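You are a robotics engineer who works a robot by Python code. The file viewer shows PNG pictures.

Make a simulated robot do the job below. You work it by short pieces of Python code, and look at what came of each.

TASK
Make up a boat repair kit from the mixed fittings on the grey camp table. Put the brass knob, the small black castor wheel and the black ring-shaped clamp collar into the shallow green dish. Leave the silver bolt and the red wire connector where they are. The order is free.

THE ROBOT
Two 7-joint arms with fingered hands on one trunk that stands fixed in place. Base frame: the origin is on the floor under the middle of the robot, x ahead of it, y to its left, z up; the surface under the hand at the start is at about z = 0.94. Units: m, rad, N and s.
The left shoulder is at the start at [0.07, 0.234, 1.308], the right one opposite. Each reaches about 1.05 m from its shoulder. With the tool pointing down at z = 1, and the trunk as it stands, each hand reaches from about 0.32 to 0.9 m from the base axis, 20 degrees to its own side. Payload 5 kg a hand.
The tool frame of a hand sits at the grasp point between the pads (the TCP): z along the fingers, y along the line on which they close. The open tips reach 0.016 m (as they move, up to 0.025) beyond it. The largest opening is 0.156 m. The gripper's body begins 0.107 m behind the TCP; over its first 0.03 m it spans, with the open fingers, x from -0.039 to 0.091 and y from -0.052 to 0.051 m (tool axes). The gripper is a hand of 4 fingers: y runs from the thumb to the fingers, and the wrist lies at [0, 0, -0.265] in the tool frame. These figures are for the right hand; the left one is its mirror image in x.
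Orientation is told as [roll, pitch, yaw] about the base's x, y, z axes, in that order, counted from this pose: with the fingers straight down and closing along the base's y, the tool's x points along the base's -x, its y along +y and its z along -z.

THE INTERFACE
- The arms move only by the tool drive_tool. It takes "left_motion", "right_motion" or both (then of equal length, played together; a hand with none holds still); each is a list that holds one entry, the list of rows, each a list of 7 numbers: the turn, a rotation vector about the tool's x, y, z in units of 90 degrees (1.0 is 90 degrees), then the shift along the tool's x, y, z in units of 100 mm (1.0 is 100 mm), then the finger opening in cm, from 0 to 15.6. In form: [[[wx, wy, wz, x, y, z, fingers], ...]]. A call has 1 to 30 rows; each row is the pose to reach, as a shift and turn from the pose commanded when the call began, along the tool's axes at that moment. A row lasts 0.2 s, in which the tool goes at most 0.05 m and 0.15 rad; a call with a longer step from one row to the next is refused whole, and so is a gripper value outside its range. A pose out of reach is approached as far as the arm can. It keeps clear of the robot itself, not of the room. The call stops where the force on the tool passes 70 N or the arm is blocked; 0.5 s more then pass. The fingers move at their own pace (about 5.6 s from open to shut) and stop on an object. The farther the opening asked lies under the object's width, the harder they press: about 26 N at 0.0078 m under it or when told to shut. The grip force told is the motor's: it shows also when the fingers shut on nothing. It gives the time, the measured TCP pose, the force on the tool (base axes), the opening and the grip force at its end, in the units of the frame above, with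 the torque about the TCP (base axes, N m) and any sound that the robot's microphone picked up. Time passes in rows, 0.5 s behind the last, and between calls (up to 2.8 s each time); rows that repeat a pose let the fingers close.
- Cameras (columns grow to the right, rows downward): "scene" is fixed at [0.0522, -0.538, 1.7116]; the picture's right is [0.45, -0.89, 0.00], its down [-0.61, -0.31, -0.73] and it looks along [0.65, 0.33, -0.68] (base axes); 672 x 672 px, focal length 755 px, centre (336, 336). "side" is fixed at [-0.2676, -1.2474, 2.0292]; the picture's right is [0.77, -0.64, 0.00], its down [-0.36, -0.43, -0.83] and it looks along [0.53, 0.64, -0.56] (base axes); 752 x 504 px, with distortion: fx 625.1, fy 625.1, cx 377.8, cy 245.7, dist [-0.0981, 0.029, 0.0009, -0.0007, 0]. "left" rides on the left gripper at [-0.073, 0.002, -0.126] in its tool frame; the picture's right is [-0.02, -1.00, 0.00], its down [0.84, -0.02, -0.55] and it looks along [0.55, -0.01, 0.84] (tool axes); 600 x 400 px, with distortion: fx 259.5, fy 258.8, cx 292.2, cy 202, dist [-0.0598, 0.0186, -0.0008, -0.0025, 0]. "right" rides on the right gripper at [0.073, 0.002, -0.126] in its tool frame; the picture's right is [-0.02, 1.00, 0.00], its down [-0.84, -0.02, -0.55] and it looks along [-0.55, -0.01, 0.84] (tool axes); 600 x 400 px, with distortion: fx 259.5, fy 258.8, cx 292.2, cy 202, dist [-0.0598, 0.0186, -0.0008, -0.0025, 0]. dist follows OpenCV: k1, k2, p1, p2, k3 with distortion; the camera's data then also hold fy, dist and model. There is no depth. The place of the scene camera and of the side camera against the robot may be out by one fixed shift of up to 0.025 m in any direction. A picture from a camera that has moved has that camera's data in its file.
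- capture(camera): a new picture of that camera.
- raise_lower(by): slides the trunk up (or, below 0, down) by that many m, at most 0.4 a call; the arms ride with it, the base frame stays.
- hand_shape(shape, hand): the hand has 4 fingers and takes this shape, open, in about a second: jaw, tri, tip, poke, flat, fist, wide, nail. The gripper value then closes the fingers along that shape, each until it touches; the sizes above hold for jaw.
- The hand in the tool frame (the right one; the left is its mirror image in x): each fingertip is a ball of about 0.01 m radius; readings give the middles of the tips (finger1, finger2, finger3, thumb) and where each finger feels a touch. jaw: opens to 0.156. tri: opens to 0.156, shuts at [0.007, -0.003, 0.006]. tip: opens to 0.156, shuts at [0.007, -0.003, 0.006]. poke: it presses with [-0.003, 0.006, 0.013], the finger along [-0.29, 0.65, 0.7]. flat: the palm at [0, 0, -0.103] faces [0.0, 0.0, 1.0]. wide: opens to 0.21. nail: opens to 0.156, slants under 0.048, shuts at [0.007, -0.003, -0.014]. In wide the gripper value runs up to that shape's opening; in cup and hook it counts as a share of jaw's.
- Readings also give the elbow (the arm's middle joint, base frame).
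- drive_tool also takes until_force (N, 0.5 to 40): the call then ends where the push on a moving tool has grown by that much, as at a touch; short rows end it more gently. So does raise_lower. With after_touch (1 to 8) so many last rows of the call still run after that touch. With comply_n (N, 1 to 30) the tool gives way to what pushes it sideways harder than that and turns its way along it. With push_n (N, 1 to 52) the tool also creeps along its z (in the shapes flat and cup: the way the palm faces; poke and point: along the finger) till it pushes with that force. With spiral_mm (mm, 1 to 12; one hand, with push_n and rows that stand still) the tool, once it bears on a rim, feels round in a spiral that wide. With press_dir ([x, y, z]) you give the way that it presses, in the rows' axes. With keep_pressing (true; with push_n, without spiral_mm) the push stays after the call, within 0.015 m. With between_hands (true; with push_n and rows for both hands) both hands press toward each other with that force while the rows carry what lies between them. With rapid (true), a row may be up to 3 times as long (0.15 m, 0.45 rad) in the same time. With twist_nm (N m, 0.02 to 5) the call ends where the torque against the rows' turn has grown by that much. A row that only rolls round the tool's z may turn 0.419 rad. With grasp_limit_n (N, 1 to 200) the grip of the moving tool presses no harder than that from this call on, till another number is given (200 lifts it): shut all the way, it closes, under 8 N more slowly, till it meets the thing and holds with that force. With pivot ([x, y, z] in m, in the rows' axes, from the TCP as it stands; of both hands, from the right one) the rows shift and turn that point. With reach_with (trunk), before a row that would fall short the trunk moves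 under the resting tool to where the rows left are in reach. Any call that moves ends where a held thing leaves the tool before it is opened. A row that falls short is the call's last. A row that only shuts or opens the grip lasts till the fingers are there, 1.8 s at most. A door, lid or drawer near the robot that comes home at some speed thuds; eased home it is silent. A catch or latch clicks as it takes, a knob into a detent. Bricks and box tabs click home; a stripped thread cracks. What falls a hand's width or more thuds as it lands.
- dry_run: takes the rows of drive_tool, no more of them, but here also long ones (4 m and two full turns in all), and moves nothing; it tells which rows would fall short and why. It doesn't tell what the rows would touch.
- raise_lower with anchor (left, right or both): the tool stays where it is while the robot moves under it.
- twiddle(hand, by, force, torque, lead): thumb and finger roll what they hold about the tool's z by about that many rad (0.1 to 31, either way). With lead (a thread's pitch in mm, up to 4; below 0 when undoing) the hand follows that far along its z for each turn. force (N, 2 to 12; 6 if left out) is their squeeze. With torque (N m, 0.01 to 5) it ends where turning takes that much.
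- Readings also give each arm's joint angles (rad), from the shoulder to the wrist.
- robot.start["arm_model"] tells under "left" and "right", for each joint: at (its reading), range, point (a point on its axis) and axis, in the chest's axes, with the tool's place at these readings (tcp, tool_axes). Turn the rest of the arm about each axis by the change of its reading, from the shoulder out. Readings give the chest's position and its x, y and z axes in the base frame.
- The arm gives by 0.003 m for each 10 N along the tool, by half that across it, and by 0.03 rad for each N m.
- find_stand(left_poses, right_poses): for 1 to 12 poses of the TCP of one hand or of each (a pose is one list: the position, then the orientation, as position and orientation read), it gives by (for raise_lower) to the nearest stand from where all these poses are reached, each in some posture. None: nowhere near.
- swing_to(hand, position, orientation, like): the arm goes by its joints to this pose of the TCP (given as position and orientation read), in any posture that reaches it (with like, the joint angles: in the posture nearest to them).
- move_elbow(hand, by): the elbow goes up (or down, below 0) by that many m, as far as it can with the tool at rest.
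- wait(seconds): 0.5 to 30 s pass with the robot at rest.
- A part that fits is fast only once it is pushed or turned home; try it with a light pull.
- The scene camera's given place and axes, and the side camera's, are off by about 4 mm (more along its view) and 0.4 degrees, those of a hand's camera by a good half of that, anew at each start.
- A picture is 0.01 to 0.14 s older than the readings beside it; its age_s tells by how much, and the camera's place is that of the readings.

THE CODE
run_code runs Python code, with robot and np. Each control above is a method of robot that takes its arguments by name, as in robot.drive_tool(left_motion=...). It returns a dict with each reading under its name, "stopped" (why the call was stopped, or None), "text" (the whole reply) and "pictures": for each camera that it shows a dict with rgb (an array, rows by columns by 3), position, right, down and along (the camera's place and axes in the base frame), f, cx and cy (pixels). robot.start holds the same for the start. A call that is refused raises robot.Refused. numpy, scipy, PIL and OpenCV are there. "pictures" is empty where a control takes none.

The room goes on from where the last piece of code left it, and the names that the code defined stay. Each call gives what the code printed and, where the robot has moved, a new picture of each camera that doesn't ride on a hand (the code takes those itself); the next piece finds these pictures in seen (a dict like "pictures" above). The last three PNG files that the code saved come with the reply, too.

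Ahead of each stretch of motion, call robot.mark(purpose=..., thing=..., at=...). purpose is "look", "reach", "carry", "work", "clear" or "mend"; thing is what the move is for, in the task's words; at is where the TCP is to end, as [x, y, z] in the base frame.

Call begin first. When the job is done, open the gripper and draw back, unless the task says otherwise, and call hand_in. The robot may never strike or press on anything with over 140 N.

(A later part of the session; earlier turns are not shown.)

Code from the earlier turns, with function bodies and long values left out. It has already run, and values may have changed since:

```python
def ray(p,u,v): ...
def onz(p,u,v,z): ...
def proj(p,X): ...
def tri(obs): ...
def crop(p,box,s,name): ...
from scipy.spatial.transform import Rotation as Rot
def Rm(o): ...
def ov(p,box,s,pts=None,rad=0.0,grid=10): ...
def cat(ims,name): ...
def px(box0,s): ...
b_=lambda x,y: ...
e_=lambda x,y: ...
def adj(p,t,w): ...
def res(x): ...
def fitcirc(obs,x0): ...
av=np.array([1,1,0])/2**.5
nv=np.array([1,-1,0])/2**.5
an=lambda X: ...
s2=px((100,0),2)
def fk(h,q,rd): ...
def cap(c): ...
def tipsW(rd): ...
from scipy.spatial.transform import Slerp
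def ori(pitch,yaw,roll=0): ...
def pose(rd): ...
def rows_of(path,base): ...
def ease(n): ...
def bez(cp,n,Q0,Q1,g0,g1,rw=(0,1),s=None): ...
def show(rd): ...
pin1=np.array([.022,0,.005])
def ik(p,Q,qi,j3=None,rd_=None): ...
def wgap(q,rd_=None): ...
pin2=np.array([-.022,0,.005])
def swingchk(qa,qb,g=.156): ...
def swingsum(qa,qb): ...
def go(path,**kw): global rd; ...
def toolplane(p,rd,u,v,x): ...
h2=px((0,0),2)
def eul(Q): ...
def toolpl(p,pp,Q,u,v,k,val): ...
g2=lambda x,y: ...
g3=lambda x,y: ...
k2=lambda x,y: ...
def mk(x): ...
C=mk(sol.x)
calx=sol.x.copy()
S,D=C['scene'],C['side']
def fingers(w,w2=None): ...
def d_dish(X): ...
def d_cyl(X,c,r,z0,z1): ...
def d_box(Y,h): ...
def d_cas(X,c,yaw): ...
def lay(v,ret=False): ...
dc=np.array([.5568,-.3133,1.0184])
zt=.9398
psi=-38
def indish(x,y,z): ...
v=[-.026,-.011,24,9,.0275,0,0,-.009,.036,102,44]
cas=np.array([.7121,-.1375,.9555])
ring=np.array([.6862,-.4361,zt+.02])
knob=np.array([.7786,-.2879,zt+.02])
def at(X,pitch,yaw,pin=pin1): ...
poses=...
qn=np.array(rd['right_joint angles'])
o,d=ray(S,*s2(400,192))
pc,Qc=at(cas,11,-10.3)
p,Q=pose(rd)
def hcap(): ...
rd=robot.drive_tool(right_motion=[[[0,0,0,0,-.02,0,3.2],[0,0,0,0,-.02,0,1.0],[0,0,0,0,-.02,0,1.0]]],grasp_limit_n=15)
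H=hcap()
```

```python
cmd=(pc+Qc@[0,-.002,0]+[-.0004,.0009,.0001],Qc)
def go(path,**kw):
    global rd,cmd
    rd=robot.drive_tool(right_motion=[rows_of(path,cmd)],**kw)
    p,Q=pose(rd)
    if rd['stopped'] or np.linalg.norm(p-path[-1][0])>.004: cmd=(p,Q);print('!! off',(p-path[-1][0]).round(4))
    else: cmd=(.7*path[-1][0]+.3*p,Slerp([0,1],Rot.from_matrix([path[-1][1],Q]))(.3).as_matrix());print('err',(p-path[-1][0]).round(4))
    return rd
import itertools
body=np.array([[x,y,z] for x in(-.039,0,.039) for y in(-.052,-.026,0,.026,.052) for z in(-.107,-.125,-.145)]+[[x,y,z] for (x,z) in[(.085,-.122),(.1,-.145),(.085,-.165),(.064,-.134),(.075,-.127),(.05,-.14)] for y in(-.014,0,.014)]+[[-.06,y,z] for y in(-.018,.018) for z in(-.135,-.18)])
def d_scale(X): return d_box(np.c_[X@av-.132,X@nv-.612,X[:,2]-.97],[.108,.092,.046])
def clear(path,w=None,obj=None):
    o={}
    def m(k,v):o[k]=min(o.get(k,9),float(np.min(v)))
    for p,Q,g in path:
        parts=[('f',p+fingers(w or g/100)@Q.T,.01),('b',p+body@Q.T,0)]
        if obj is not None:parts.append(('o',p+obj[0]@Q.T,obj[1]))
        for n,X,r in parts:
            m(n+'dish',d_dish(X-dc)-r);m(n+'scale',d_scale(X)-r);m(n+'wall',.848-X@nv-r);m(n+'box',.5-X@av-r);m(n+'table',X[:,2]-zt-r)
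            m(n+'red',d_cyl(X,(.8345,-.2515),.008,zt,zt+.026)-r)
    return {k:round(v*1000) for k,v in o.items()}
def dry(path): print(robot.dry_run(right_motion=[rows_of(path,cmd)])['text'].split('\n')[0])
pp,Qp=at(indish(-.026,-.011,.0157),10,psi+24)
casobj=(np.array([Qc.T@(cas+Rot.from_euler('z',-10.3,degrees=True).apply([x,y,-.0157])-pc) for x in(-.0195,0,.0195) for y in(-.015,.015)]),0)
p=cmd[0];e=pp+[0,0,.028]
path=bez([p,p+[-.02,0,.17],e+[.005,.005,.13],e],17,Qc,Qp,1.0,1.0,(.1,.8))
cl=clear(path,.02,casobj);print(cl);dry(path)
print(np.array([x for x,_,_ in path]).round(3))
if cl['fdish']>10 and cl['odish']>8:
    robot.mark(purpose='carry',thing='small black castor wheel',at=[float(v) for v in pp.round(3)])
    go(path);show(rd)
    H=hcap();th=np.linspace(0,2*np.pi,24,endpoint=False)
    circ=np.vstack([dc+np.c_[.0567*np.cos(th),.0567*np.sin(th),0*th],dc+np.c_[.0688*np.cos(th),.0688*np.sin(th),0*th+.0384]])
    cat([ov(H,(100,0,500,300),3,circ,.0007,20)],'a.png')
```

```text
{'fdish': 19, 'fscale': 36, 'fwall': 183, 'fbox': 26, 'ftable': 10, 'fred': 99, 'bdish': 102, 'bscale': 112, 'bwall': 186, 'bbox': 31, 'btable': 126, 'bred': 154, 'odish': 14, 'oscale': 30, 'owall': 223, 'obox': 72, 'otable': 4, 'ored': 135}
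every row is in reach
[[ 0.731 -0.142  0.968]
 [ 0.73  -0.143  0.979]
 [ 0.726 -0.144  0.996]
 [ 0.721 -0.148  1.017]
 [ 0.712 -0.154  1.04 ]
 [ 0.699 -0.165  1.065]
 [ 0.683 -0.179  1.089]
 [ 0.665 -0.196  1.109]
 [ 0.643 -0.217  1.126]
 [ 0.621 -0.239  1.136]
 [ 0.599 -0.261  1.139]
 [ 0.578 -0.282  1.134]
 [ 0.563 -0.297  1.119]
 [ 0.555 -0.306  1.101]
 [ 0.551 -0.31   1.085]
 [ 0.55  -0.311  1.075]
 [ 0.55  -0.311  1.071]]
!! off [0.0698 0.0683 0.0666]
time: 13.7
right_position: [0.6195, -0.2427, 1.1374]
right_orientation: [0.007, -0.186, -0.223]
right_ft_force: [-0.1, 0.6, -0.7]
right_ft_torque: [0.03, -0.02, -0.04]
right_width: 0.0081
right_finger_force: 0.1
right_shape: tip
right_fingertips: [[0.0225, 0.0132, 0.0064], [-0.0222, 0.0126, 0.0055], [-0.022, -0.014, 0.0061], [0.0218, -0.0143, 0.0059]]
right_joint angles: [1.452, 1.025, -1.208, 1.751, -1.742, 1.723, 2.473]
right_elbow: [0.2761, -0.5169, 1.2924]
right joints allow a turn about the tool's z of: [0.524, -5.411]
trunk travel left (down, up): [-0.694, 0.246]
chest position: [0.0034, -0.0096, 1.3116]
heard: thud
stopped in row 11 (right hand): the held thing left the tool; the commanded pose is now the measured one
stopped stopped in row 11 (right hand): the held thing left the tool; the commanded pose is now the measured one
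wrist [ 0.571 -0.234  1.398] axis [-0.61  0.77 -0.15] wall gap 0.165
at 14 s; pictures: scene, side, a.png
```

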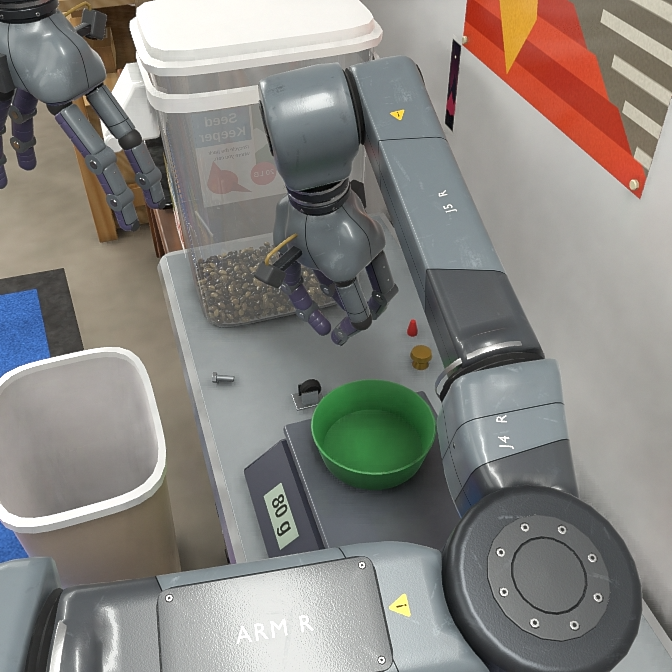

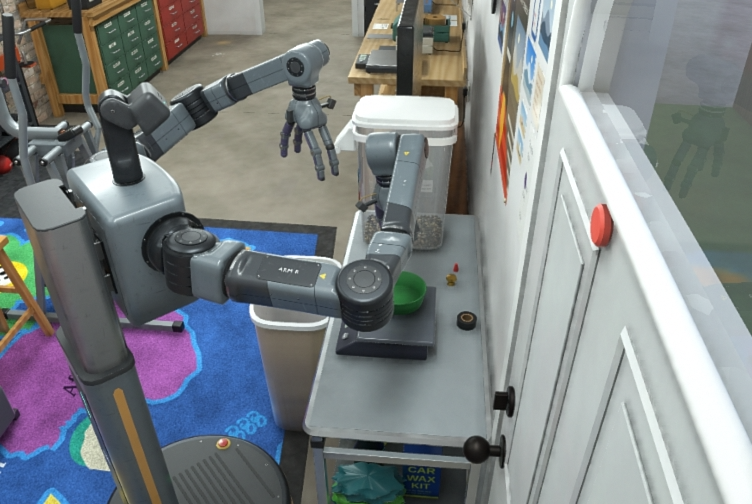

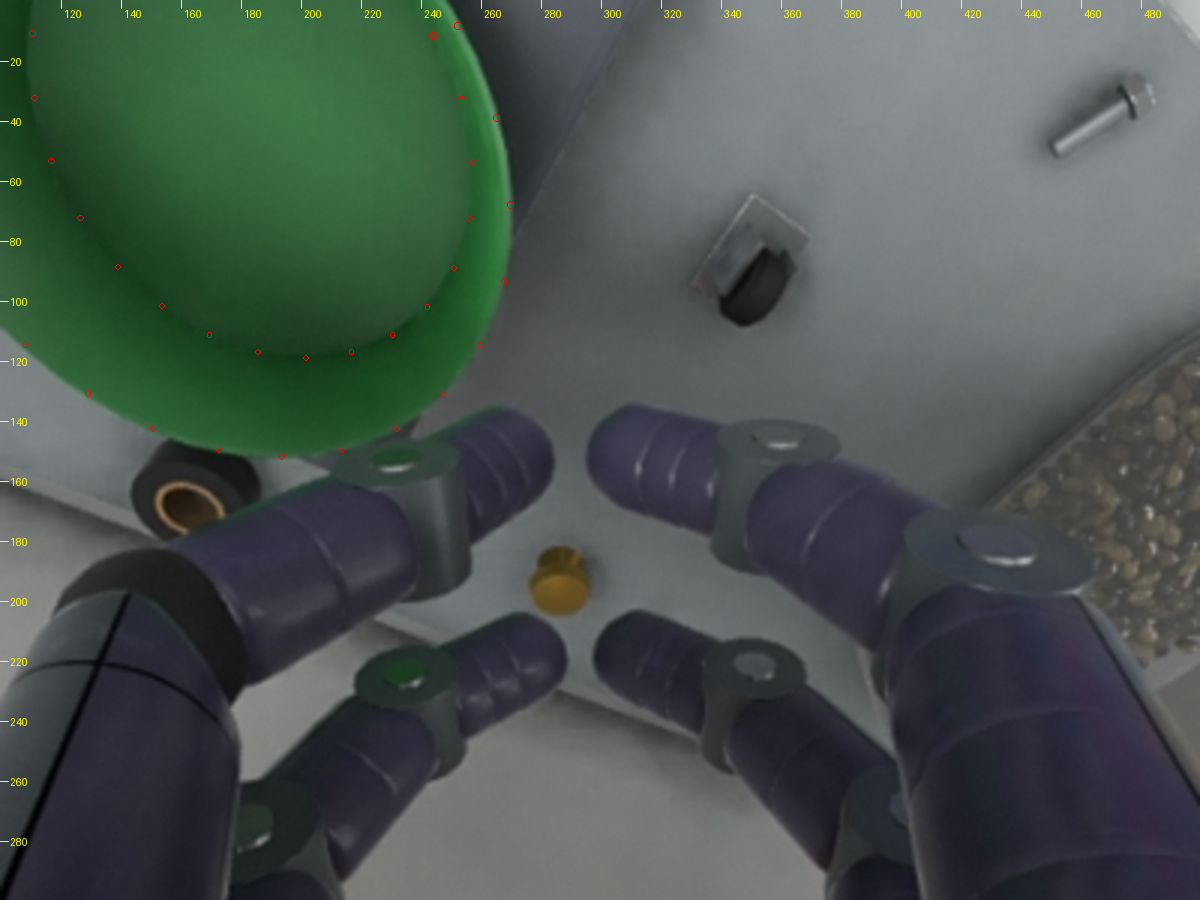

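```python
H3=hcap();S3=cap('scene');rd3=rd
cat([ov(H3,(320,55,380,115),13),ov(S3,(280,370,330,420),15)],'a.png')
cat([ov(H3,(266,172,306,212),18),ov(S3,(400,337,440,377),18)],'b.png')
```

```text
at 14 s; pictures: a.png, b.png
```

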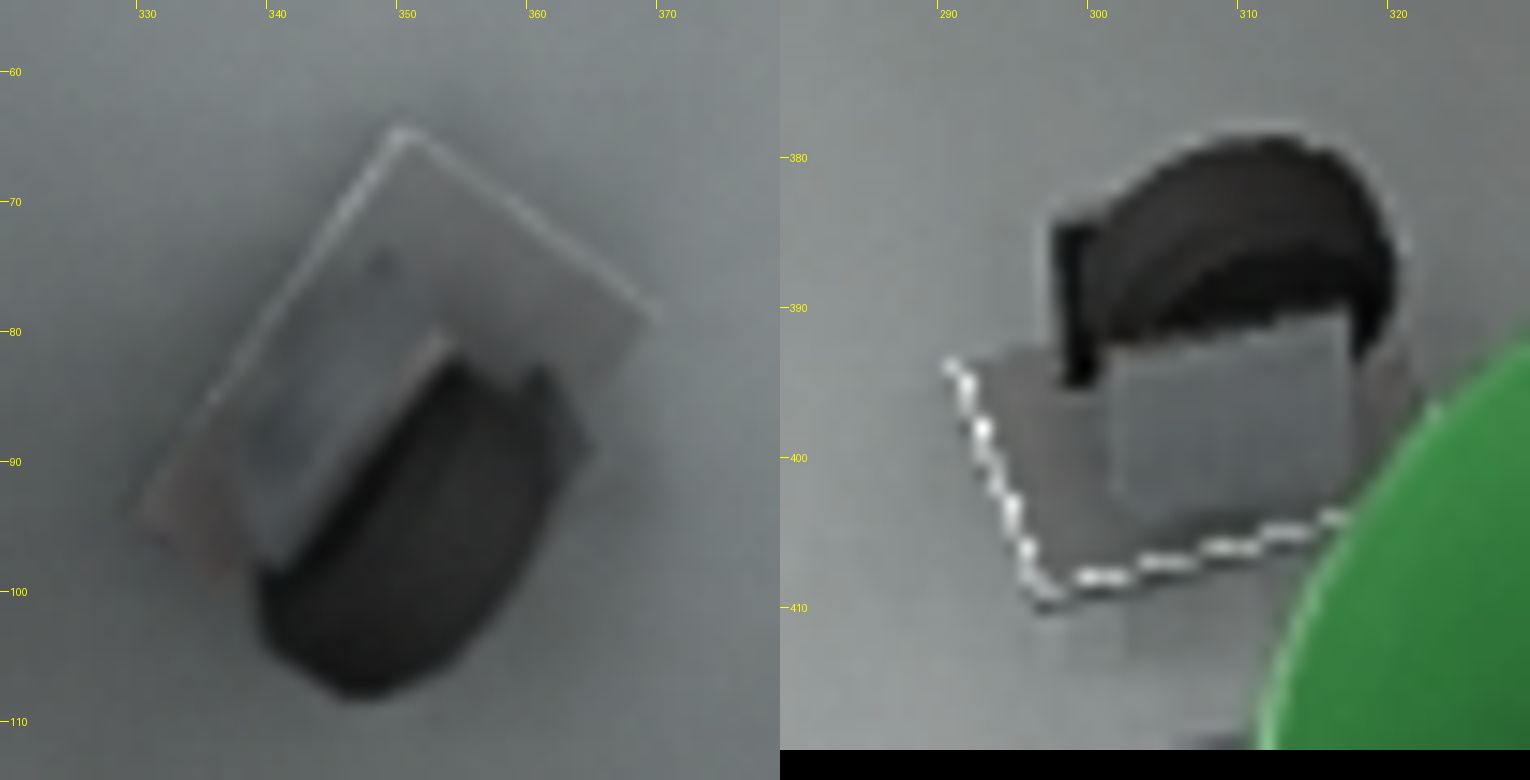

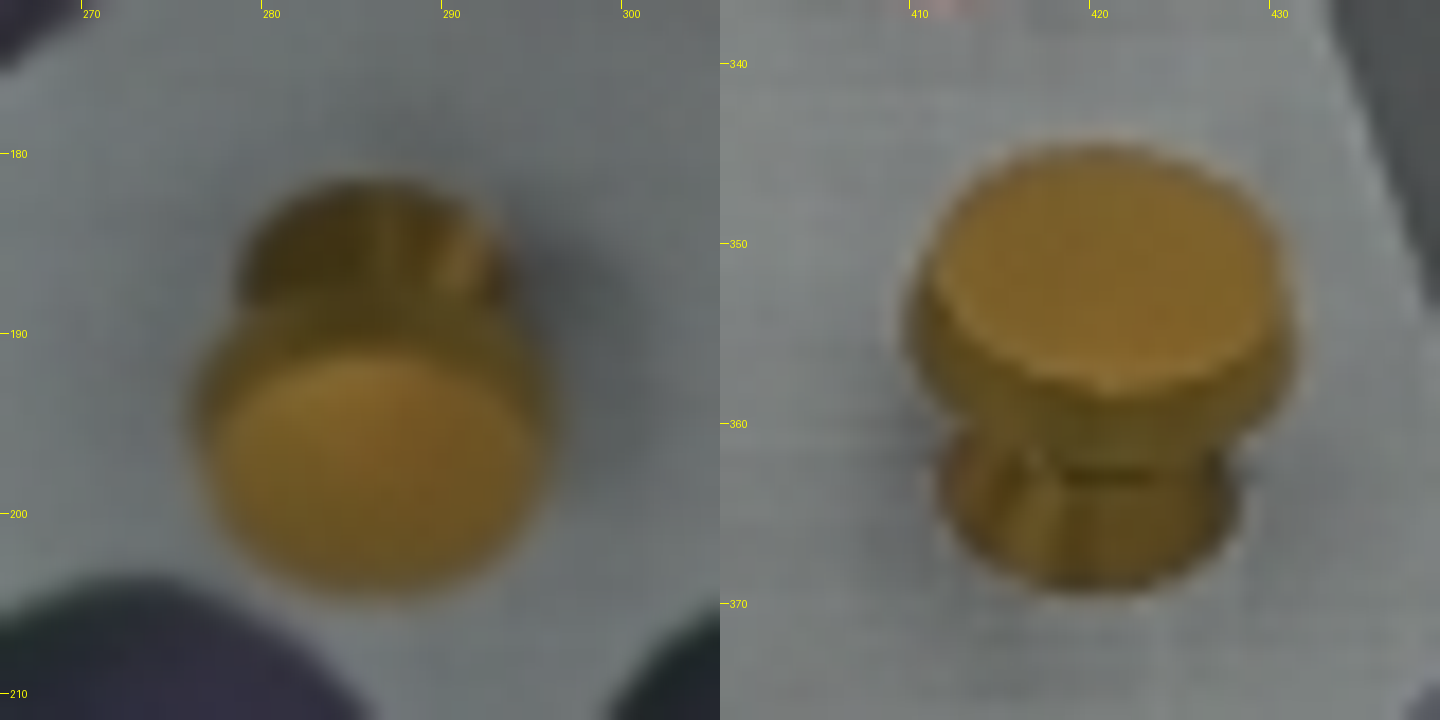

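```python
m1=px((320,55),13);m2=lambda x,y:px((280,370),15)(x-780,y)
A=tri([(H3,*m1(664,310)),(S3,*m2(945,358))]);B=tri([(H3,*m1(402,122)),(S3,*m2(1040,602))]);print(A,B)
z=.9418
A_,B_,C_=[onz(H3,*m1(*q),z) for q in[(664,310),(402,122),(125,515)]];print(A_,B_,C_,(A_+C_)/2)
hd=lambda v:np.degrees(np.arctan2(v[1],v[0]))
print(hd(C_-B_),hd(A_-B_)-90,hd(onz(S3,*m2(1340,517),z)-onz(S3,*m2(1050,590),z)))
f1=tri([(H3,*m1(436,332)),(S3,*m2(1105,352))]);f2=tri([(H3,*m1(275,572)),(S3,*m2(1350,310))]);print(f1,f2,hd(f2[0]-f1[0]))
n1=px((266,172),18);n2=lambda x,y:px((400,337),18)(x-720,y)
print('knob top',tri([(H3,*n1(372,482)),(S3,*n2(1108,266))]),'base',tri([(H3,*n1(378,290)),(S3,*n2(1088,490))]),'wide',tri([(H3,*n1(373,420)),(S3,*n2(1100,328))]))
c2=(A_+C_)/2;c2[2]=.9545;print(an(c2))
qn=np.array(rd['right_joint angles'])
for pit in(5,10):
  for yw in(-50,):
    p,Q=at(c2,pit,yw);q,e=ik(p,Q,qn,-1.2);print(pit,yw,q.round(2),round(e,4),clear([(p,Q,3.6)]))
    dry(bez([cmd[0],p+[0,0,.13],p],12,cmd[1],Q,3.6,3.6,(0,.7)))
```

```text
(array([ 0.6379, -0.156 ,  0.9525]), [0.0004, 0.0004]) (array([ 0.6192, -0.1758,  0.9482]), [0.0002, 0.0002])
[ 0.6422258  -0.15402646  0.9418    ] [ 0.62135398 -0.17505192  0.9418    ] [ 0.64906682 -0.20315207  0.9418    ] [ 0.64564631 -0.17858926  0.9418    ]
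-45.397598324614634 -44.78990096361287 -44.80144510643549
(array([ 0.6273, -0.1788,  0.9745]), [0.0, 0.0]) (array([ 0.646 , -0.1931,  0.9687]), [0.0, 0.0]) -37.405356631408495
knob top (array([ 0.7746, -0.2889,  0.9697]), [0.0006, 0.0006]) base (array([ 0.7754, -0.2888,  0.9445]), [0.0005, 0.0005]) wide (array([ 0.7742, -0.2888,  0.963 ]), [0.0008, 0.0008])
[0.3303 0.5828 0.9545]
5 -50 [ 1.    0.71 -0.93  1.47 -2.11  1.74  3.  ] 0.0406 {'fdish': 32, 'fscale': 24, 'fwall': 209, 'fbox': 106, 'ftable': 5, 'fred': 128, 'bdish': 38, 'bscale': 63, 'bwall': 194, 'bbox': 115, 'btable': 125, 'bred': 165}
every row is in reach
10 -50 [ 0.91  0.66 -0.82  1.54 -2.28  1.81  3.  ] 0.0382 {'fdish': 32, 'fscale': 25, 'fwall': 210, 'fbox': 105, 'ftable': 5, 'fred': 131, 'bdish': 40, 'bscale': 62, 'bwall': 207, 'bbox': 114, 'btable': 122, 'bred': 175}
every row is in reach
at 14 s; pictures: scene, side
```

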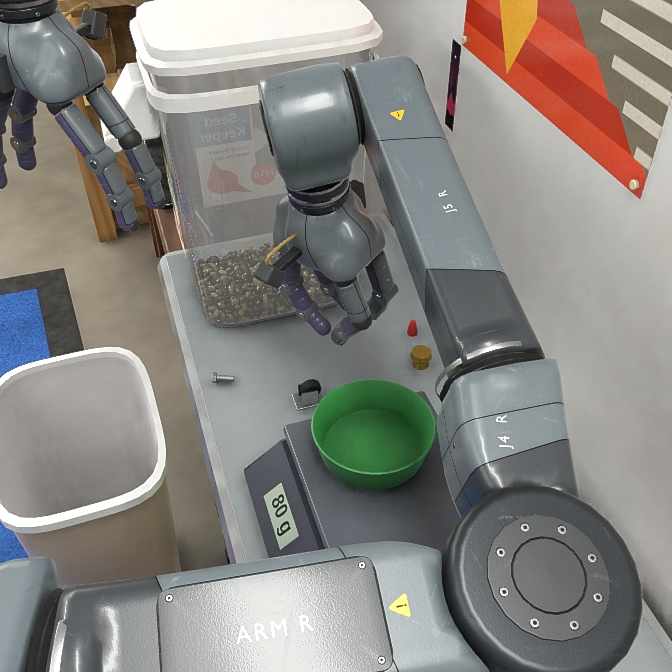

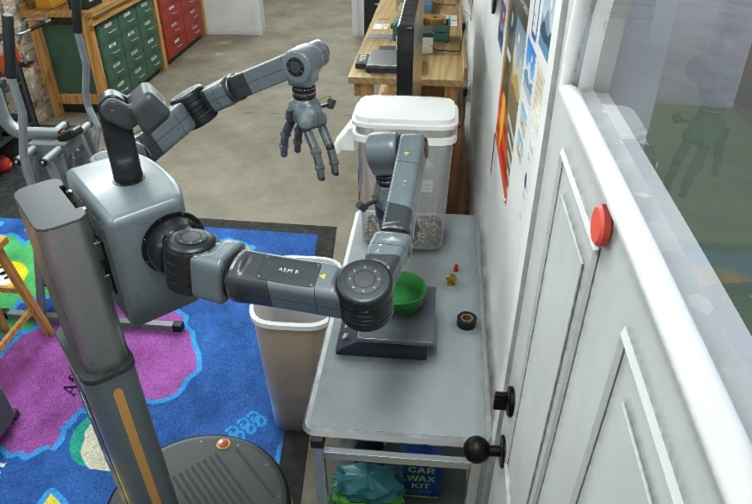

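```python
As,Bs=onz(S3,*m2(945,358),z),onz(S3,*m2(1040,602),z);cs=(As+Bs)/2+nv*.0195;print(cs)
c2=(c2+cs)/2;c2[2]=.9545
pc,Qc=at(c2,8,-44)
e=pc+[-.003,.003,.04]
path=bez([cmd[0],cmd[0]+[.03,.045,-.01],e+[-.003,.003,.07],e],10,cmd[1],Qc,4.0,4.0,(0,.85))
print(clear(path));dry(path+[(pc,Qc,4.)])
robot.mark(purpose='mend',thing='small black castor wheel',at=[float(v) for v in pc.round(3)])
go(path);show(rd)
H=hcap();cat([ov(H,(170,30,410,230),5,[c2],.001,20)],'a.png')
```

```text
[ 0.64876974 -0.17529857  0.9418    ]
{'fdish': 29, 'fscale': 36, 'fwall': 190, 'fbox': 102, 'ftable': 45, 'fred': 141, 'bdish': 68, 'bscale': 96, 'bwall': 196, 'bbox': 115, 'btable': 163, 'bred': 204}
every row is in reach
err [ 0.0002  0.0014 -0.0011]
time: 16.4
right_position: [0.6596, -0.1872, 1.0014]
right_orientation: [-0.002, -0.142, -0.767]
right_ft_force: [0.1, -0.3, 1.3]
right_ft_torque: [0.03, -0.01, 0.01]
right_width: 0.0388
right_finger_force: 0.0
right_shape: tip
right_fingertips: [[0.0227, 0.0295, 0.0055], [-0.0219, 0.0293, 0.0061], [-0.0227, -0.0289, 0.0059], [0.0224, -0.0286, 0.0079]]
right_joint angles: [1.199, 0.761, -1.148, 1.546, -1.995, 1.705, 3.026]
right_elbow: [0.3317, -0.4545, 1.2193]
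right joints allow a turn about the tool's z of: [0.0, -5.934]
trunk travel left (down, up): [-0.694, 0.246]
chest position: [0.006, -0.0088, 1.3112]
stopped None
wrist [ 0.633 -0.161  1.264] axis [-0.63  0.77 -0.15] wall gap 0.173
at 16 s; pictures: scene, side, a.png
```

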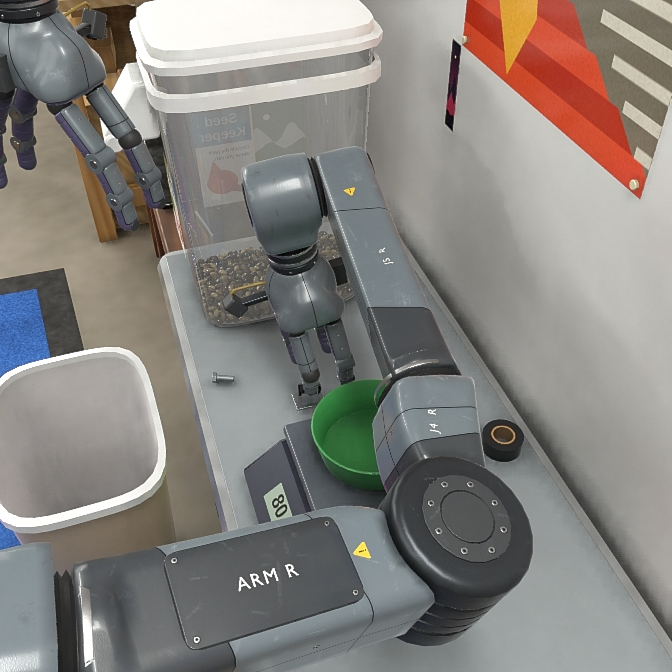

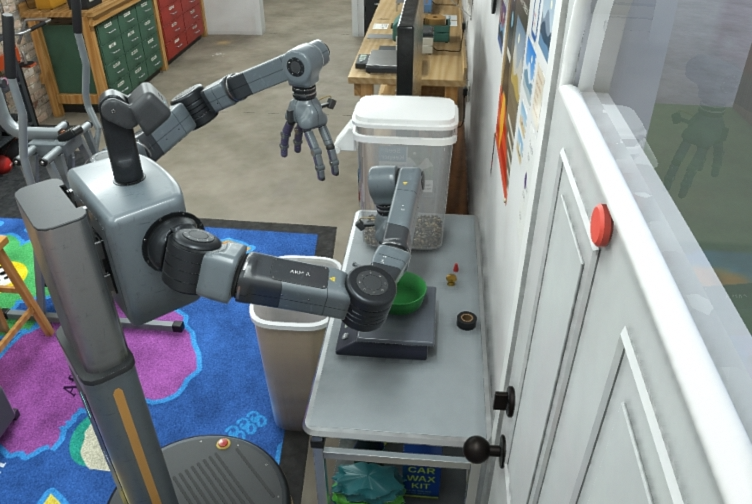

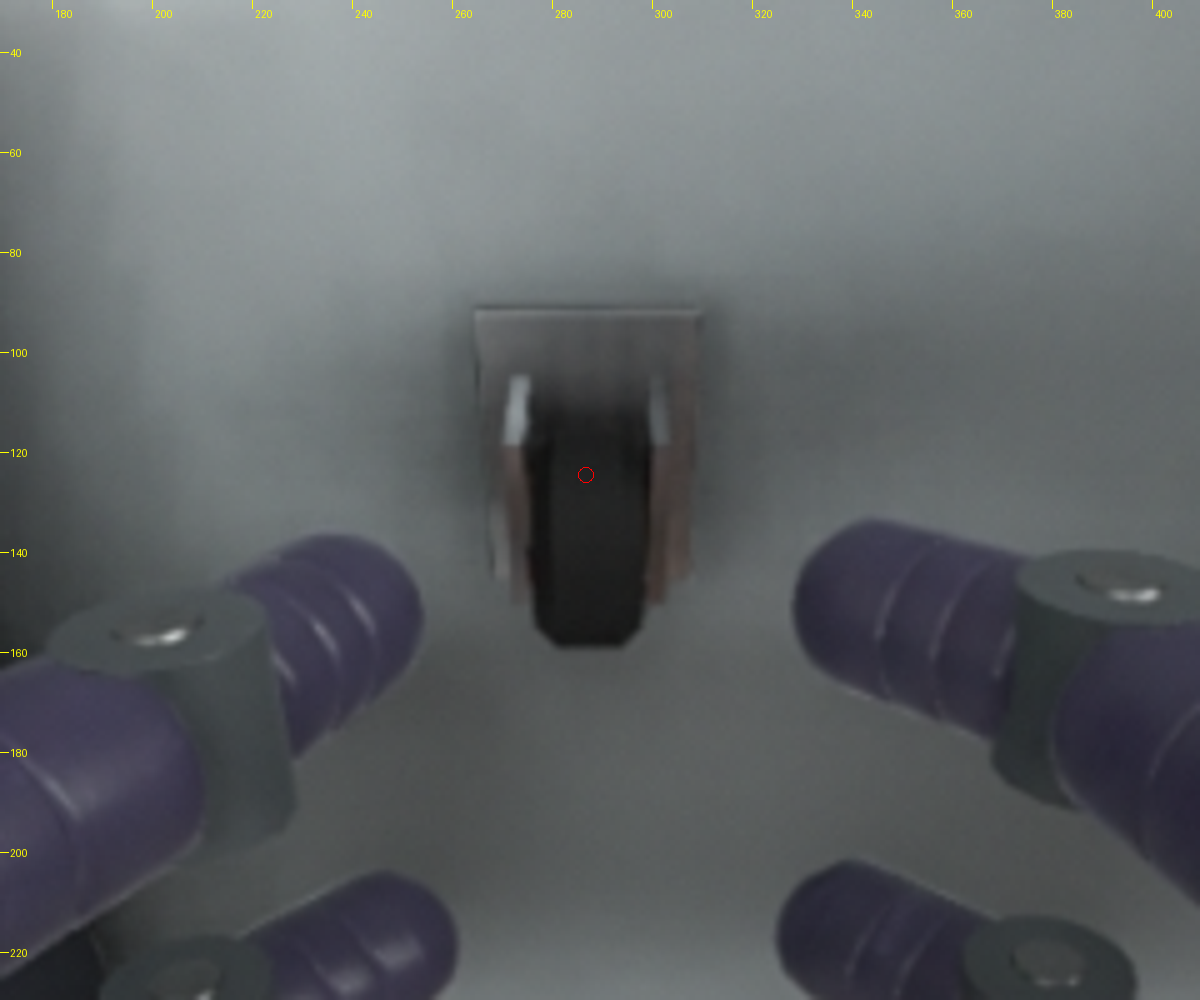

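```python
m1=px((170,30),5)
cr=np.array([onz(H,*m1(*q),z) for q in[(474,310),(703,310),(690,578),(494,578)]]);print(cr.round(4),cr.mean(0),np.linalg.norm(cr[0]-cr[1]))
c2=cr.mean(0)-(pose(rd)[0]-cmd[0]);c2[2]=.954
pc,Qc=at(c2,8,-43.5)
go(bez([cmd[0],pc],5,cmd[1],Qc,4.0,4.0));print(tipsW(rd).round(4))
go([(*cmd,0.)]*3,grasp_limit_n=200);show(rd)
H=hcap();cat([ov(H,(170,60,410,260),5,[c2],.001,20)],'a.png')
```

```text
[[ 0.6244 -0.1748  0.9418]
 [ 0.6459 -0.1534  0.9418]
 [ 0.6737 -0.182   0.9418]
 [ 0.6526 -0.2029  0.9418]] [ 0.64913727 -0.17827457  0.9418    ] 0.030320970748218483
err [ 0.0011 -0.0004 -0.0004]
[[ 0.67   -0.1579  0.9529]
 [ 0.7019 -0.1885  0.9585]
 [ 0.6623 -0.2312  0.959 ]
 [ 0.6304 -0.2004  0.9508]]
err [ 0.0009 -0.0003 -0.0001]
time: 20.1
right_position: [0.6655, -0.1942, 0.9618]
right_orientation: [-0.002, -0.14, -0.76]
right_ft_force: [0.2, 0.8, 0.8]
right_mean force: [-0.02, 0.0, 0.0]
right_ft_torque: [0.01, 0.01, 0.02]
right_width: 0.0108
right_finger_force: 26.1
right_shape: tip
right_fingertips: [[0.0222, 0.0187, 0.0057], [-0.0217, 0.0065, 0.0049], [-0.0216, -0.006, 0.0052], [0.0219, -0.014, 0.0049]]
right_touch: [[0.0216, 0.0142, 0.0088], -, -, [0.0222, -0.0079, 0.0045]]
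right_joint angles: [1.154, 0.757, -1.169, 1.51, -2.025, 1.639, 2.998]
right_elbow: [0.3252, -0.452, 1.2083]
right joints allow a turn about the tool's z of: [0.0, -5.934]
trunk travel left (down, up): [-0.694, 0.246]
chest position: [0.0059, -0.0088, 1.3112]
stopped None
wrist [ 0.639 -0.168  1.224] axis [-0.61  0.78 -0.15] wall gap 0.164
at 20 s; pictures: scene, side, a.png
```

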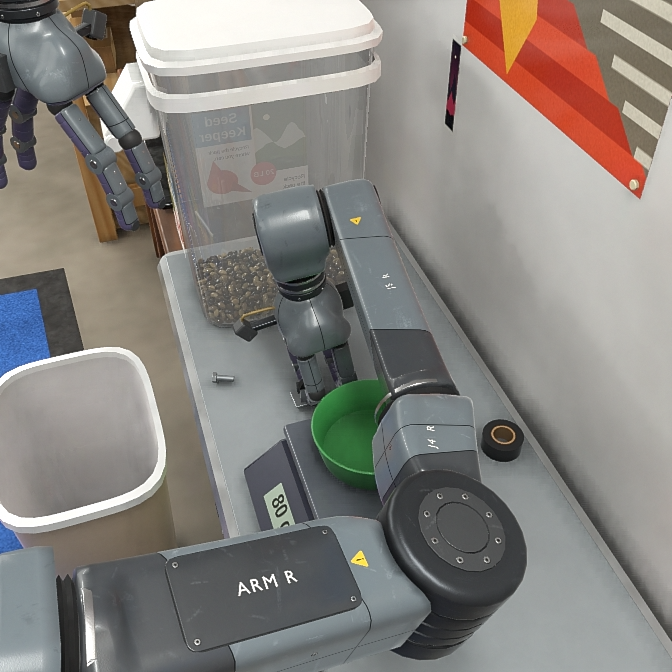

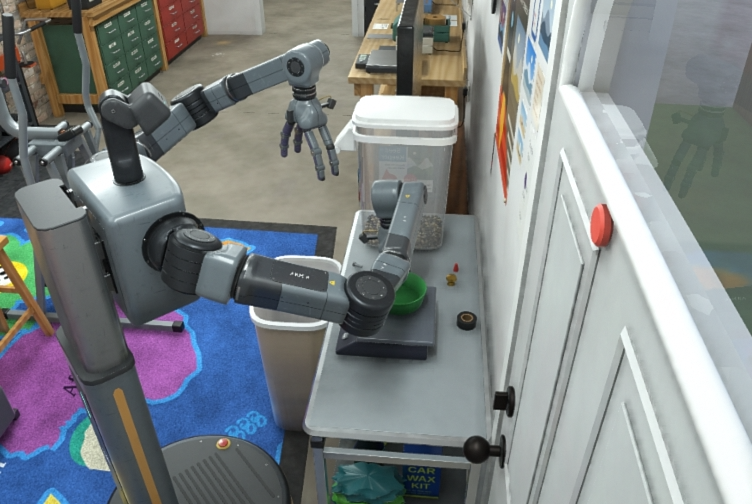

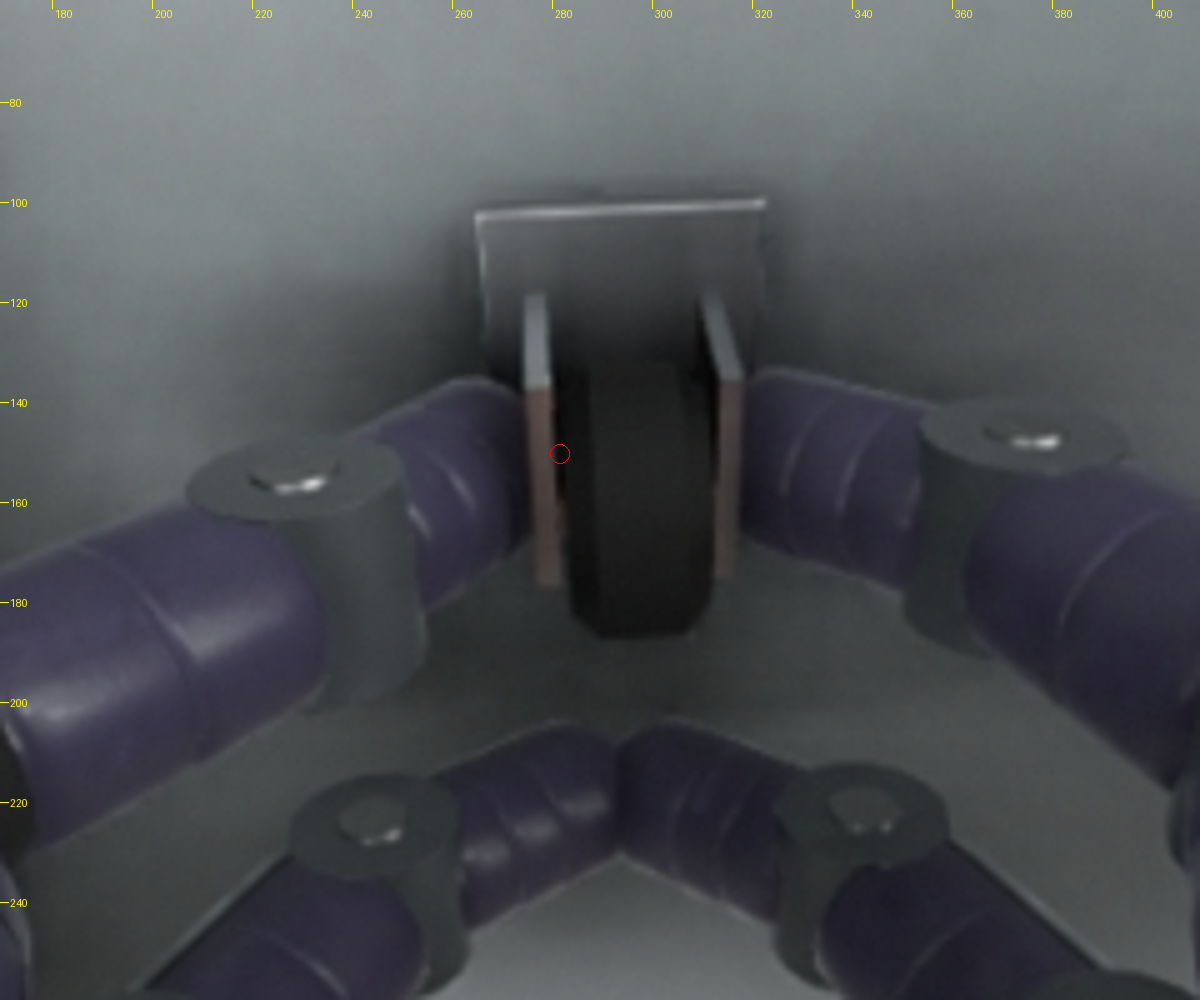

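```python
Ha=hcap()
pp,Qp=at(indish(-.026,-.011,.0142),8,psi+24)
robot.mark(purpose='carry',thing='small black castor wheel',at=[float(v) for v in pp.round(3)])
p,Q=cmd;pg=pose(rd)
go([(p+[0,0,h],Q,0.) for h in(.002,.005,.009,.013,.017,.02)]);show(rd)
H=hcap();cat([ov(Ha,(220,80,370,250),5,None,.001,20),ov(H,(220,80,370,250),5,None,.001,20)],'a.png')
```

```text
err [-0.0011  0.0008  0.0013]
time: 21.6
right_position: [0.6638, -0.1932, 0.9832]
right_orientation: [-0.002, -0.14, -0.76]
right_ft_force: [1.1, -0.2, -0.1]
right_ft_torque: [-0.01, -0.04, -0.01]
right_width: 0.0108
right_finger_force: 25.7
right_shape: tip
right_fingertips: [[0.0222, 0.0187, 0.0057], [-0.0217, 0.0065, 0.0049], [-0.0216, -0.006, 0.0052], [0.0219, -0.014, 0.0049]]
right_touch: [[0.0217, 0.0137, 0.0096], -, -, [0.0215, -0.0074, 0.0046]]
right_joint angles: [1.175, 0.763, -1.155, 1.524, -2.009, 1.672, 2.998]
right_elbow: [0.3273, -0.4522, 1.2126]
right joints allow a turn about the tool's z of: [0.0, -5.934]
trunk travel left (down, up): [-0.694, 0.246]
chest position: [0.0058, -0.0089, 1.3112]
stopped None
wrist [ 0.637 -0.167  1.246] axis [-0.61  0.78 -0.15] wall gap 0.165
at 22 s; pictures: scene, side, a.png
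```

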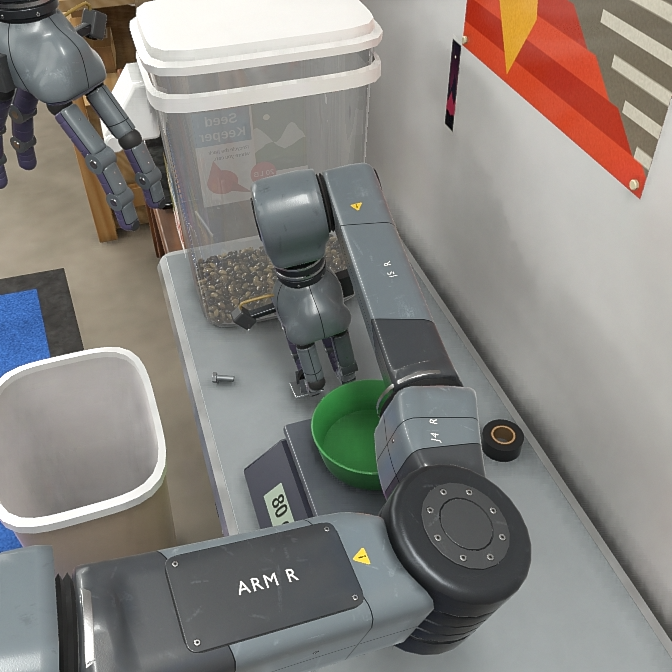

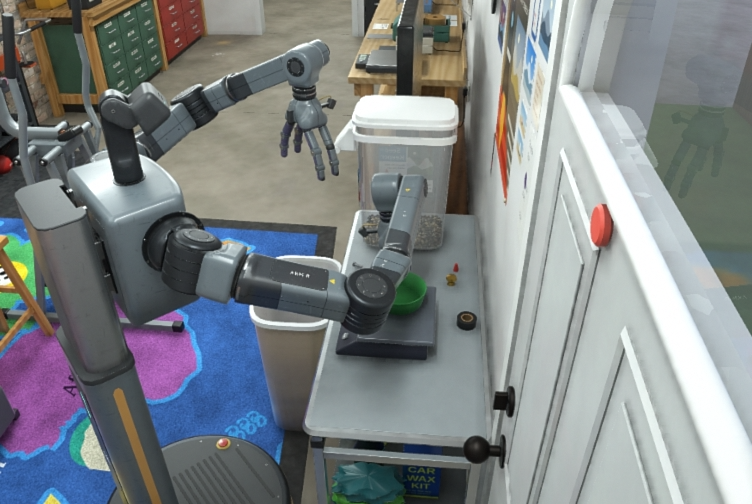

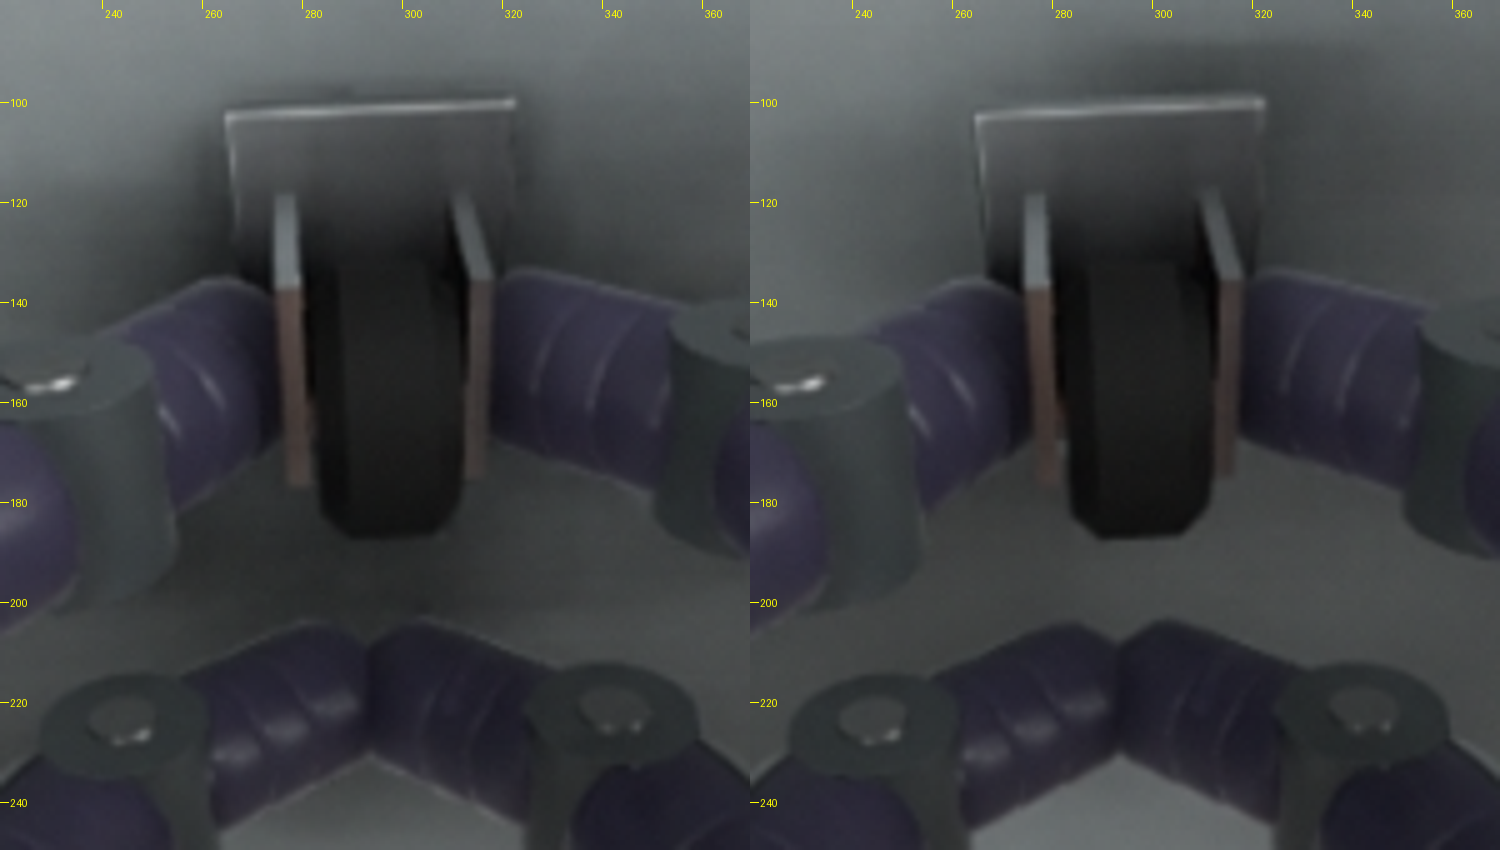

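```python
pinC=pin1+[0,.0015,0]
pp,Qp=at(indish(-.026,-.011,.0142),8,psi+24,pinC)
casobj=(np.array([pinC+Qp.T@(Rot.from_euler('z',psi+24,degrees=True).apply([x,y,-.0142])) for x in(-.0195,0,.0195) for y in(-.015,.015)]),0)
p=cmd[0];e=pp+[0,0,.02]
path=bez([p,p+[-.005,0,.16],e+[.003,.003,.125],e],20,cmd[1],Qp,0.,0.,(.03,.8))
cl=clear(path,.02,casobj);print(cl);dry(path)
if cl['fdish']>10 and cl['odish']>8:
    go(path);show(rd)
    H=hcap()
    cat([ov(H,(100,0,500,300),3,circ,.0007,20)],'a.png')
    cat([ov(cap('side'),(330,210,460,340),7)],'b.png')
```

```text
{'fdish': 14, 'fscale': 27, 'fwall': 190, 'fbox': 106, 'ftable': 27, 'fred': 134, 'bdish': 54, 'bscale': 80, 'bwall': 191, 'bbox': 114, 'btable': 145, 'bred': 186, 'odish': 12, 'oscale': 22, 'owall': 233, 'obox': 151, 'otable': 22, 'ored': 167}
every row is in reach
err [-0.0004  0.0001 -0.0008]
time: 26.0
right_position: [0.5492, -0.3124, 1.0598]
right_orientation: [0.002, -0.143, -0.242]
right_ft_force: [0.2, 0.3, -0.7]
right_ft_torque: [0.03, -0.02, -0.01]
right_width: 0.0107
right_finger_force: 25.8
right_shape: tip
right_fingertips: [[0.0222, 0.0187, 0.0057], [-0.0217, 0.0065, 0.0049], [-0.0216, -0.006, 0.0052], [0.0219, -0.014, 0.0049]]
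right_touch: [[0.0226, 0.0144, 0.0097], -, -, [0.0228, -0.0084, 0.0056]]
right_joint angles: [1.11, 1.304, -1.012, 1.957, -1.752, 1.623, 2.414]
right_elbow: [0.1836, -0.5644, 1.2681]
right joints allow a turn about the tool's z of: [0.524, -5.411]
trunk travel left (down, up): [-0.694, 0.246]
chest position: [0.0058, -0.009, 1.3112]
stopped None
wrist [ 0.512 -0.304  1.322] axis [-0.56  0.82 -0.11] wall gap 0.157
at 26 s; pictures: scene, side, a.png, b.png
```

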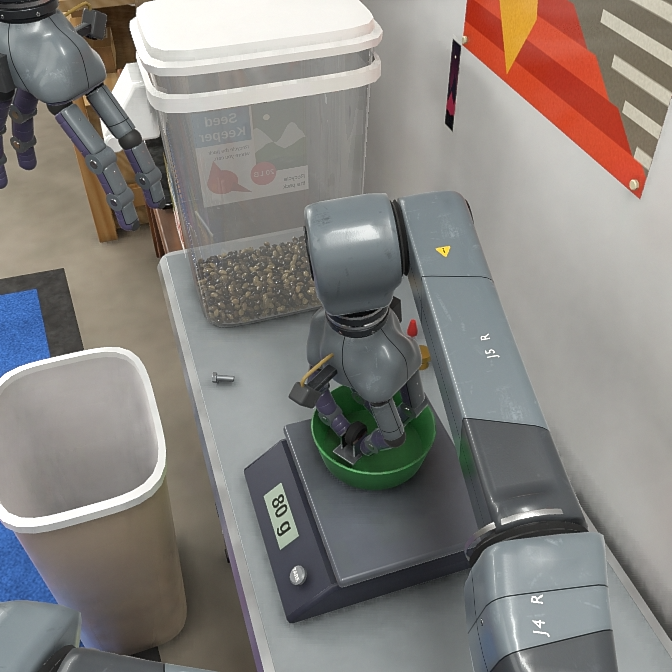

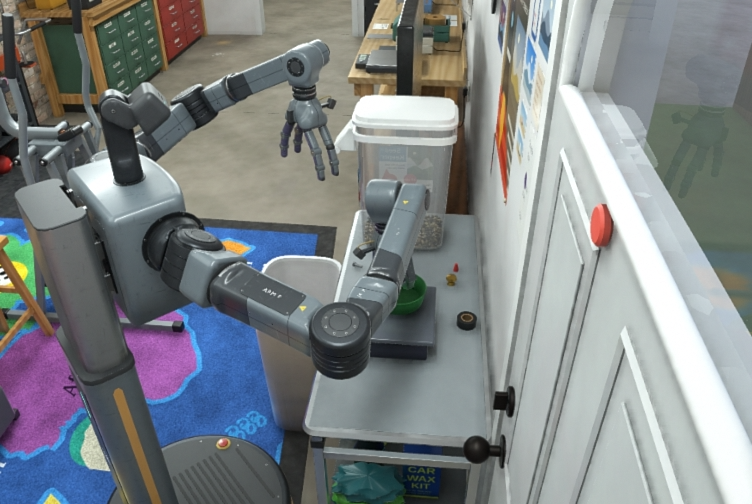

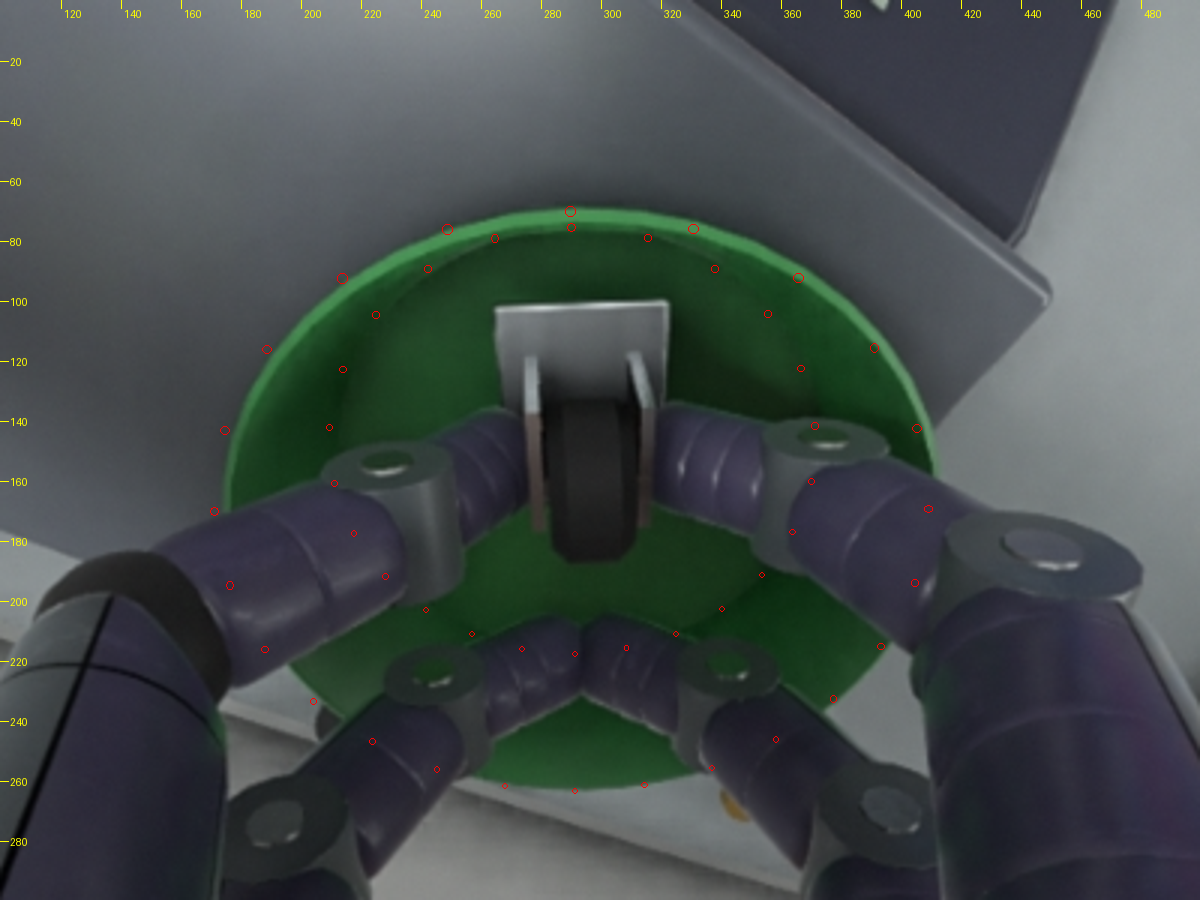

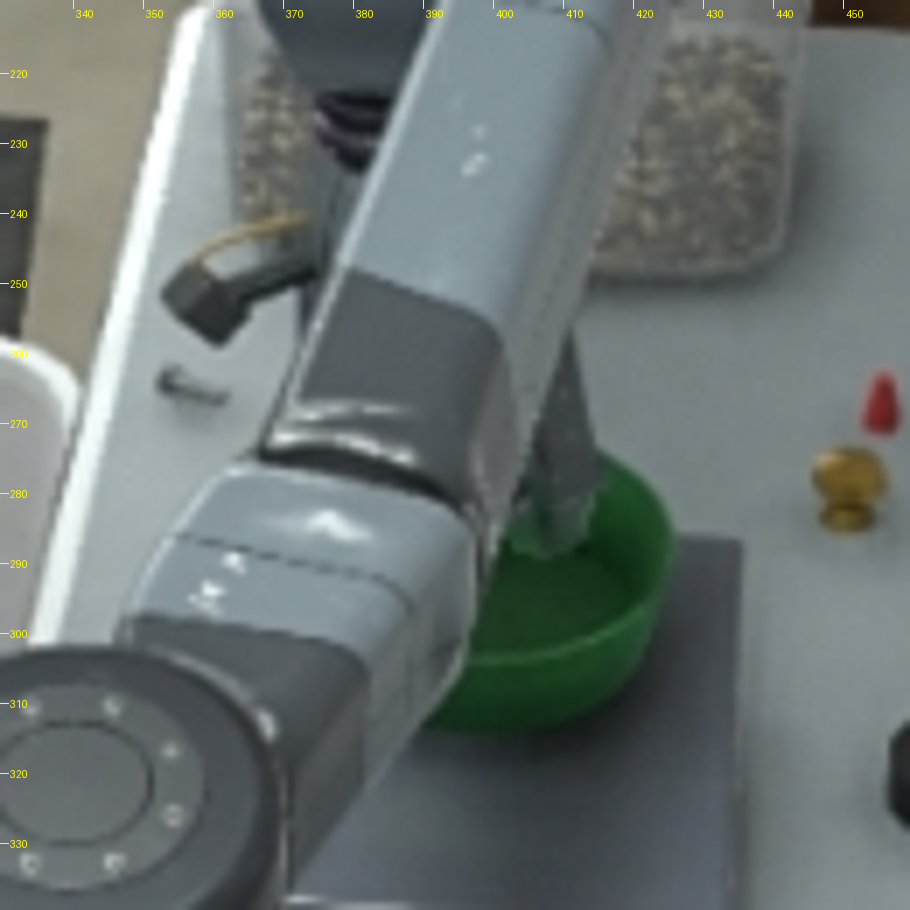

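```python
dc=dc+[.0002,.001,0]
e=pp+[.0002,.001,-.003]-Qp[:,0]*0+np.array([-.001,.0003,0])
p,Q=cmd
go([(p+(e-p)*s,Q,0.) for s in(.2,.4,.58,.7,.78,.85,.92,1.)],until_force=2.5);show(rd);print(pp)
```

```text
err [ 0.0008 -0.0007 -0.0013]
time: 28.1
right_position: [0.5496, -0.3119, 1.0363]
right_orientation: [0.002, -0.143, -0.242]
right_ft_force: [0.1, 0.1, -0.2]
right_ft_torque: [0.01, 0.0, -0.01]
right_width: 0.0107
right_finger_force: 26.3
right_shape: tip
right_fingertips: [[0.0222, 0.0187, 0.0057], [-0.0217, 0.0065, 0.0049], [-0.0216, -0.006, 0.0052], [0.0219, -0.014, 0.0049]]
right_touch: [[0.0215, 0.0135, 0.0087], -, -, [0.0221, -0.0081, 0.0055]]
right_joint angles: [1.077, 1.302, -1.031, 1.957, -1.778, 1.581, 2.421]
right_elbow: [0.1805, -0.5657, 1.2647]
right joints allow a turn about the tool's z of: [0.524, -5.411]
trunk travel left (down, up): [-0.694, 0.246]
chest position: [0.0059, -0.009, 1.3112]
stopped None
wrist [ 0.513 -0.303  1.299] axis [-0.56  0.82 -0.11] wall gap 0.157
[ 0.54964013 -0.3125185   1.04061315]
at 28 s; pictures: scene, side
```

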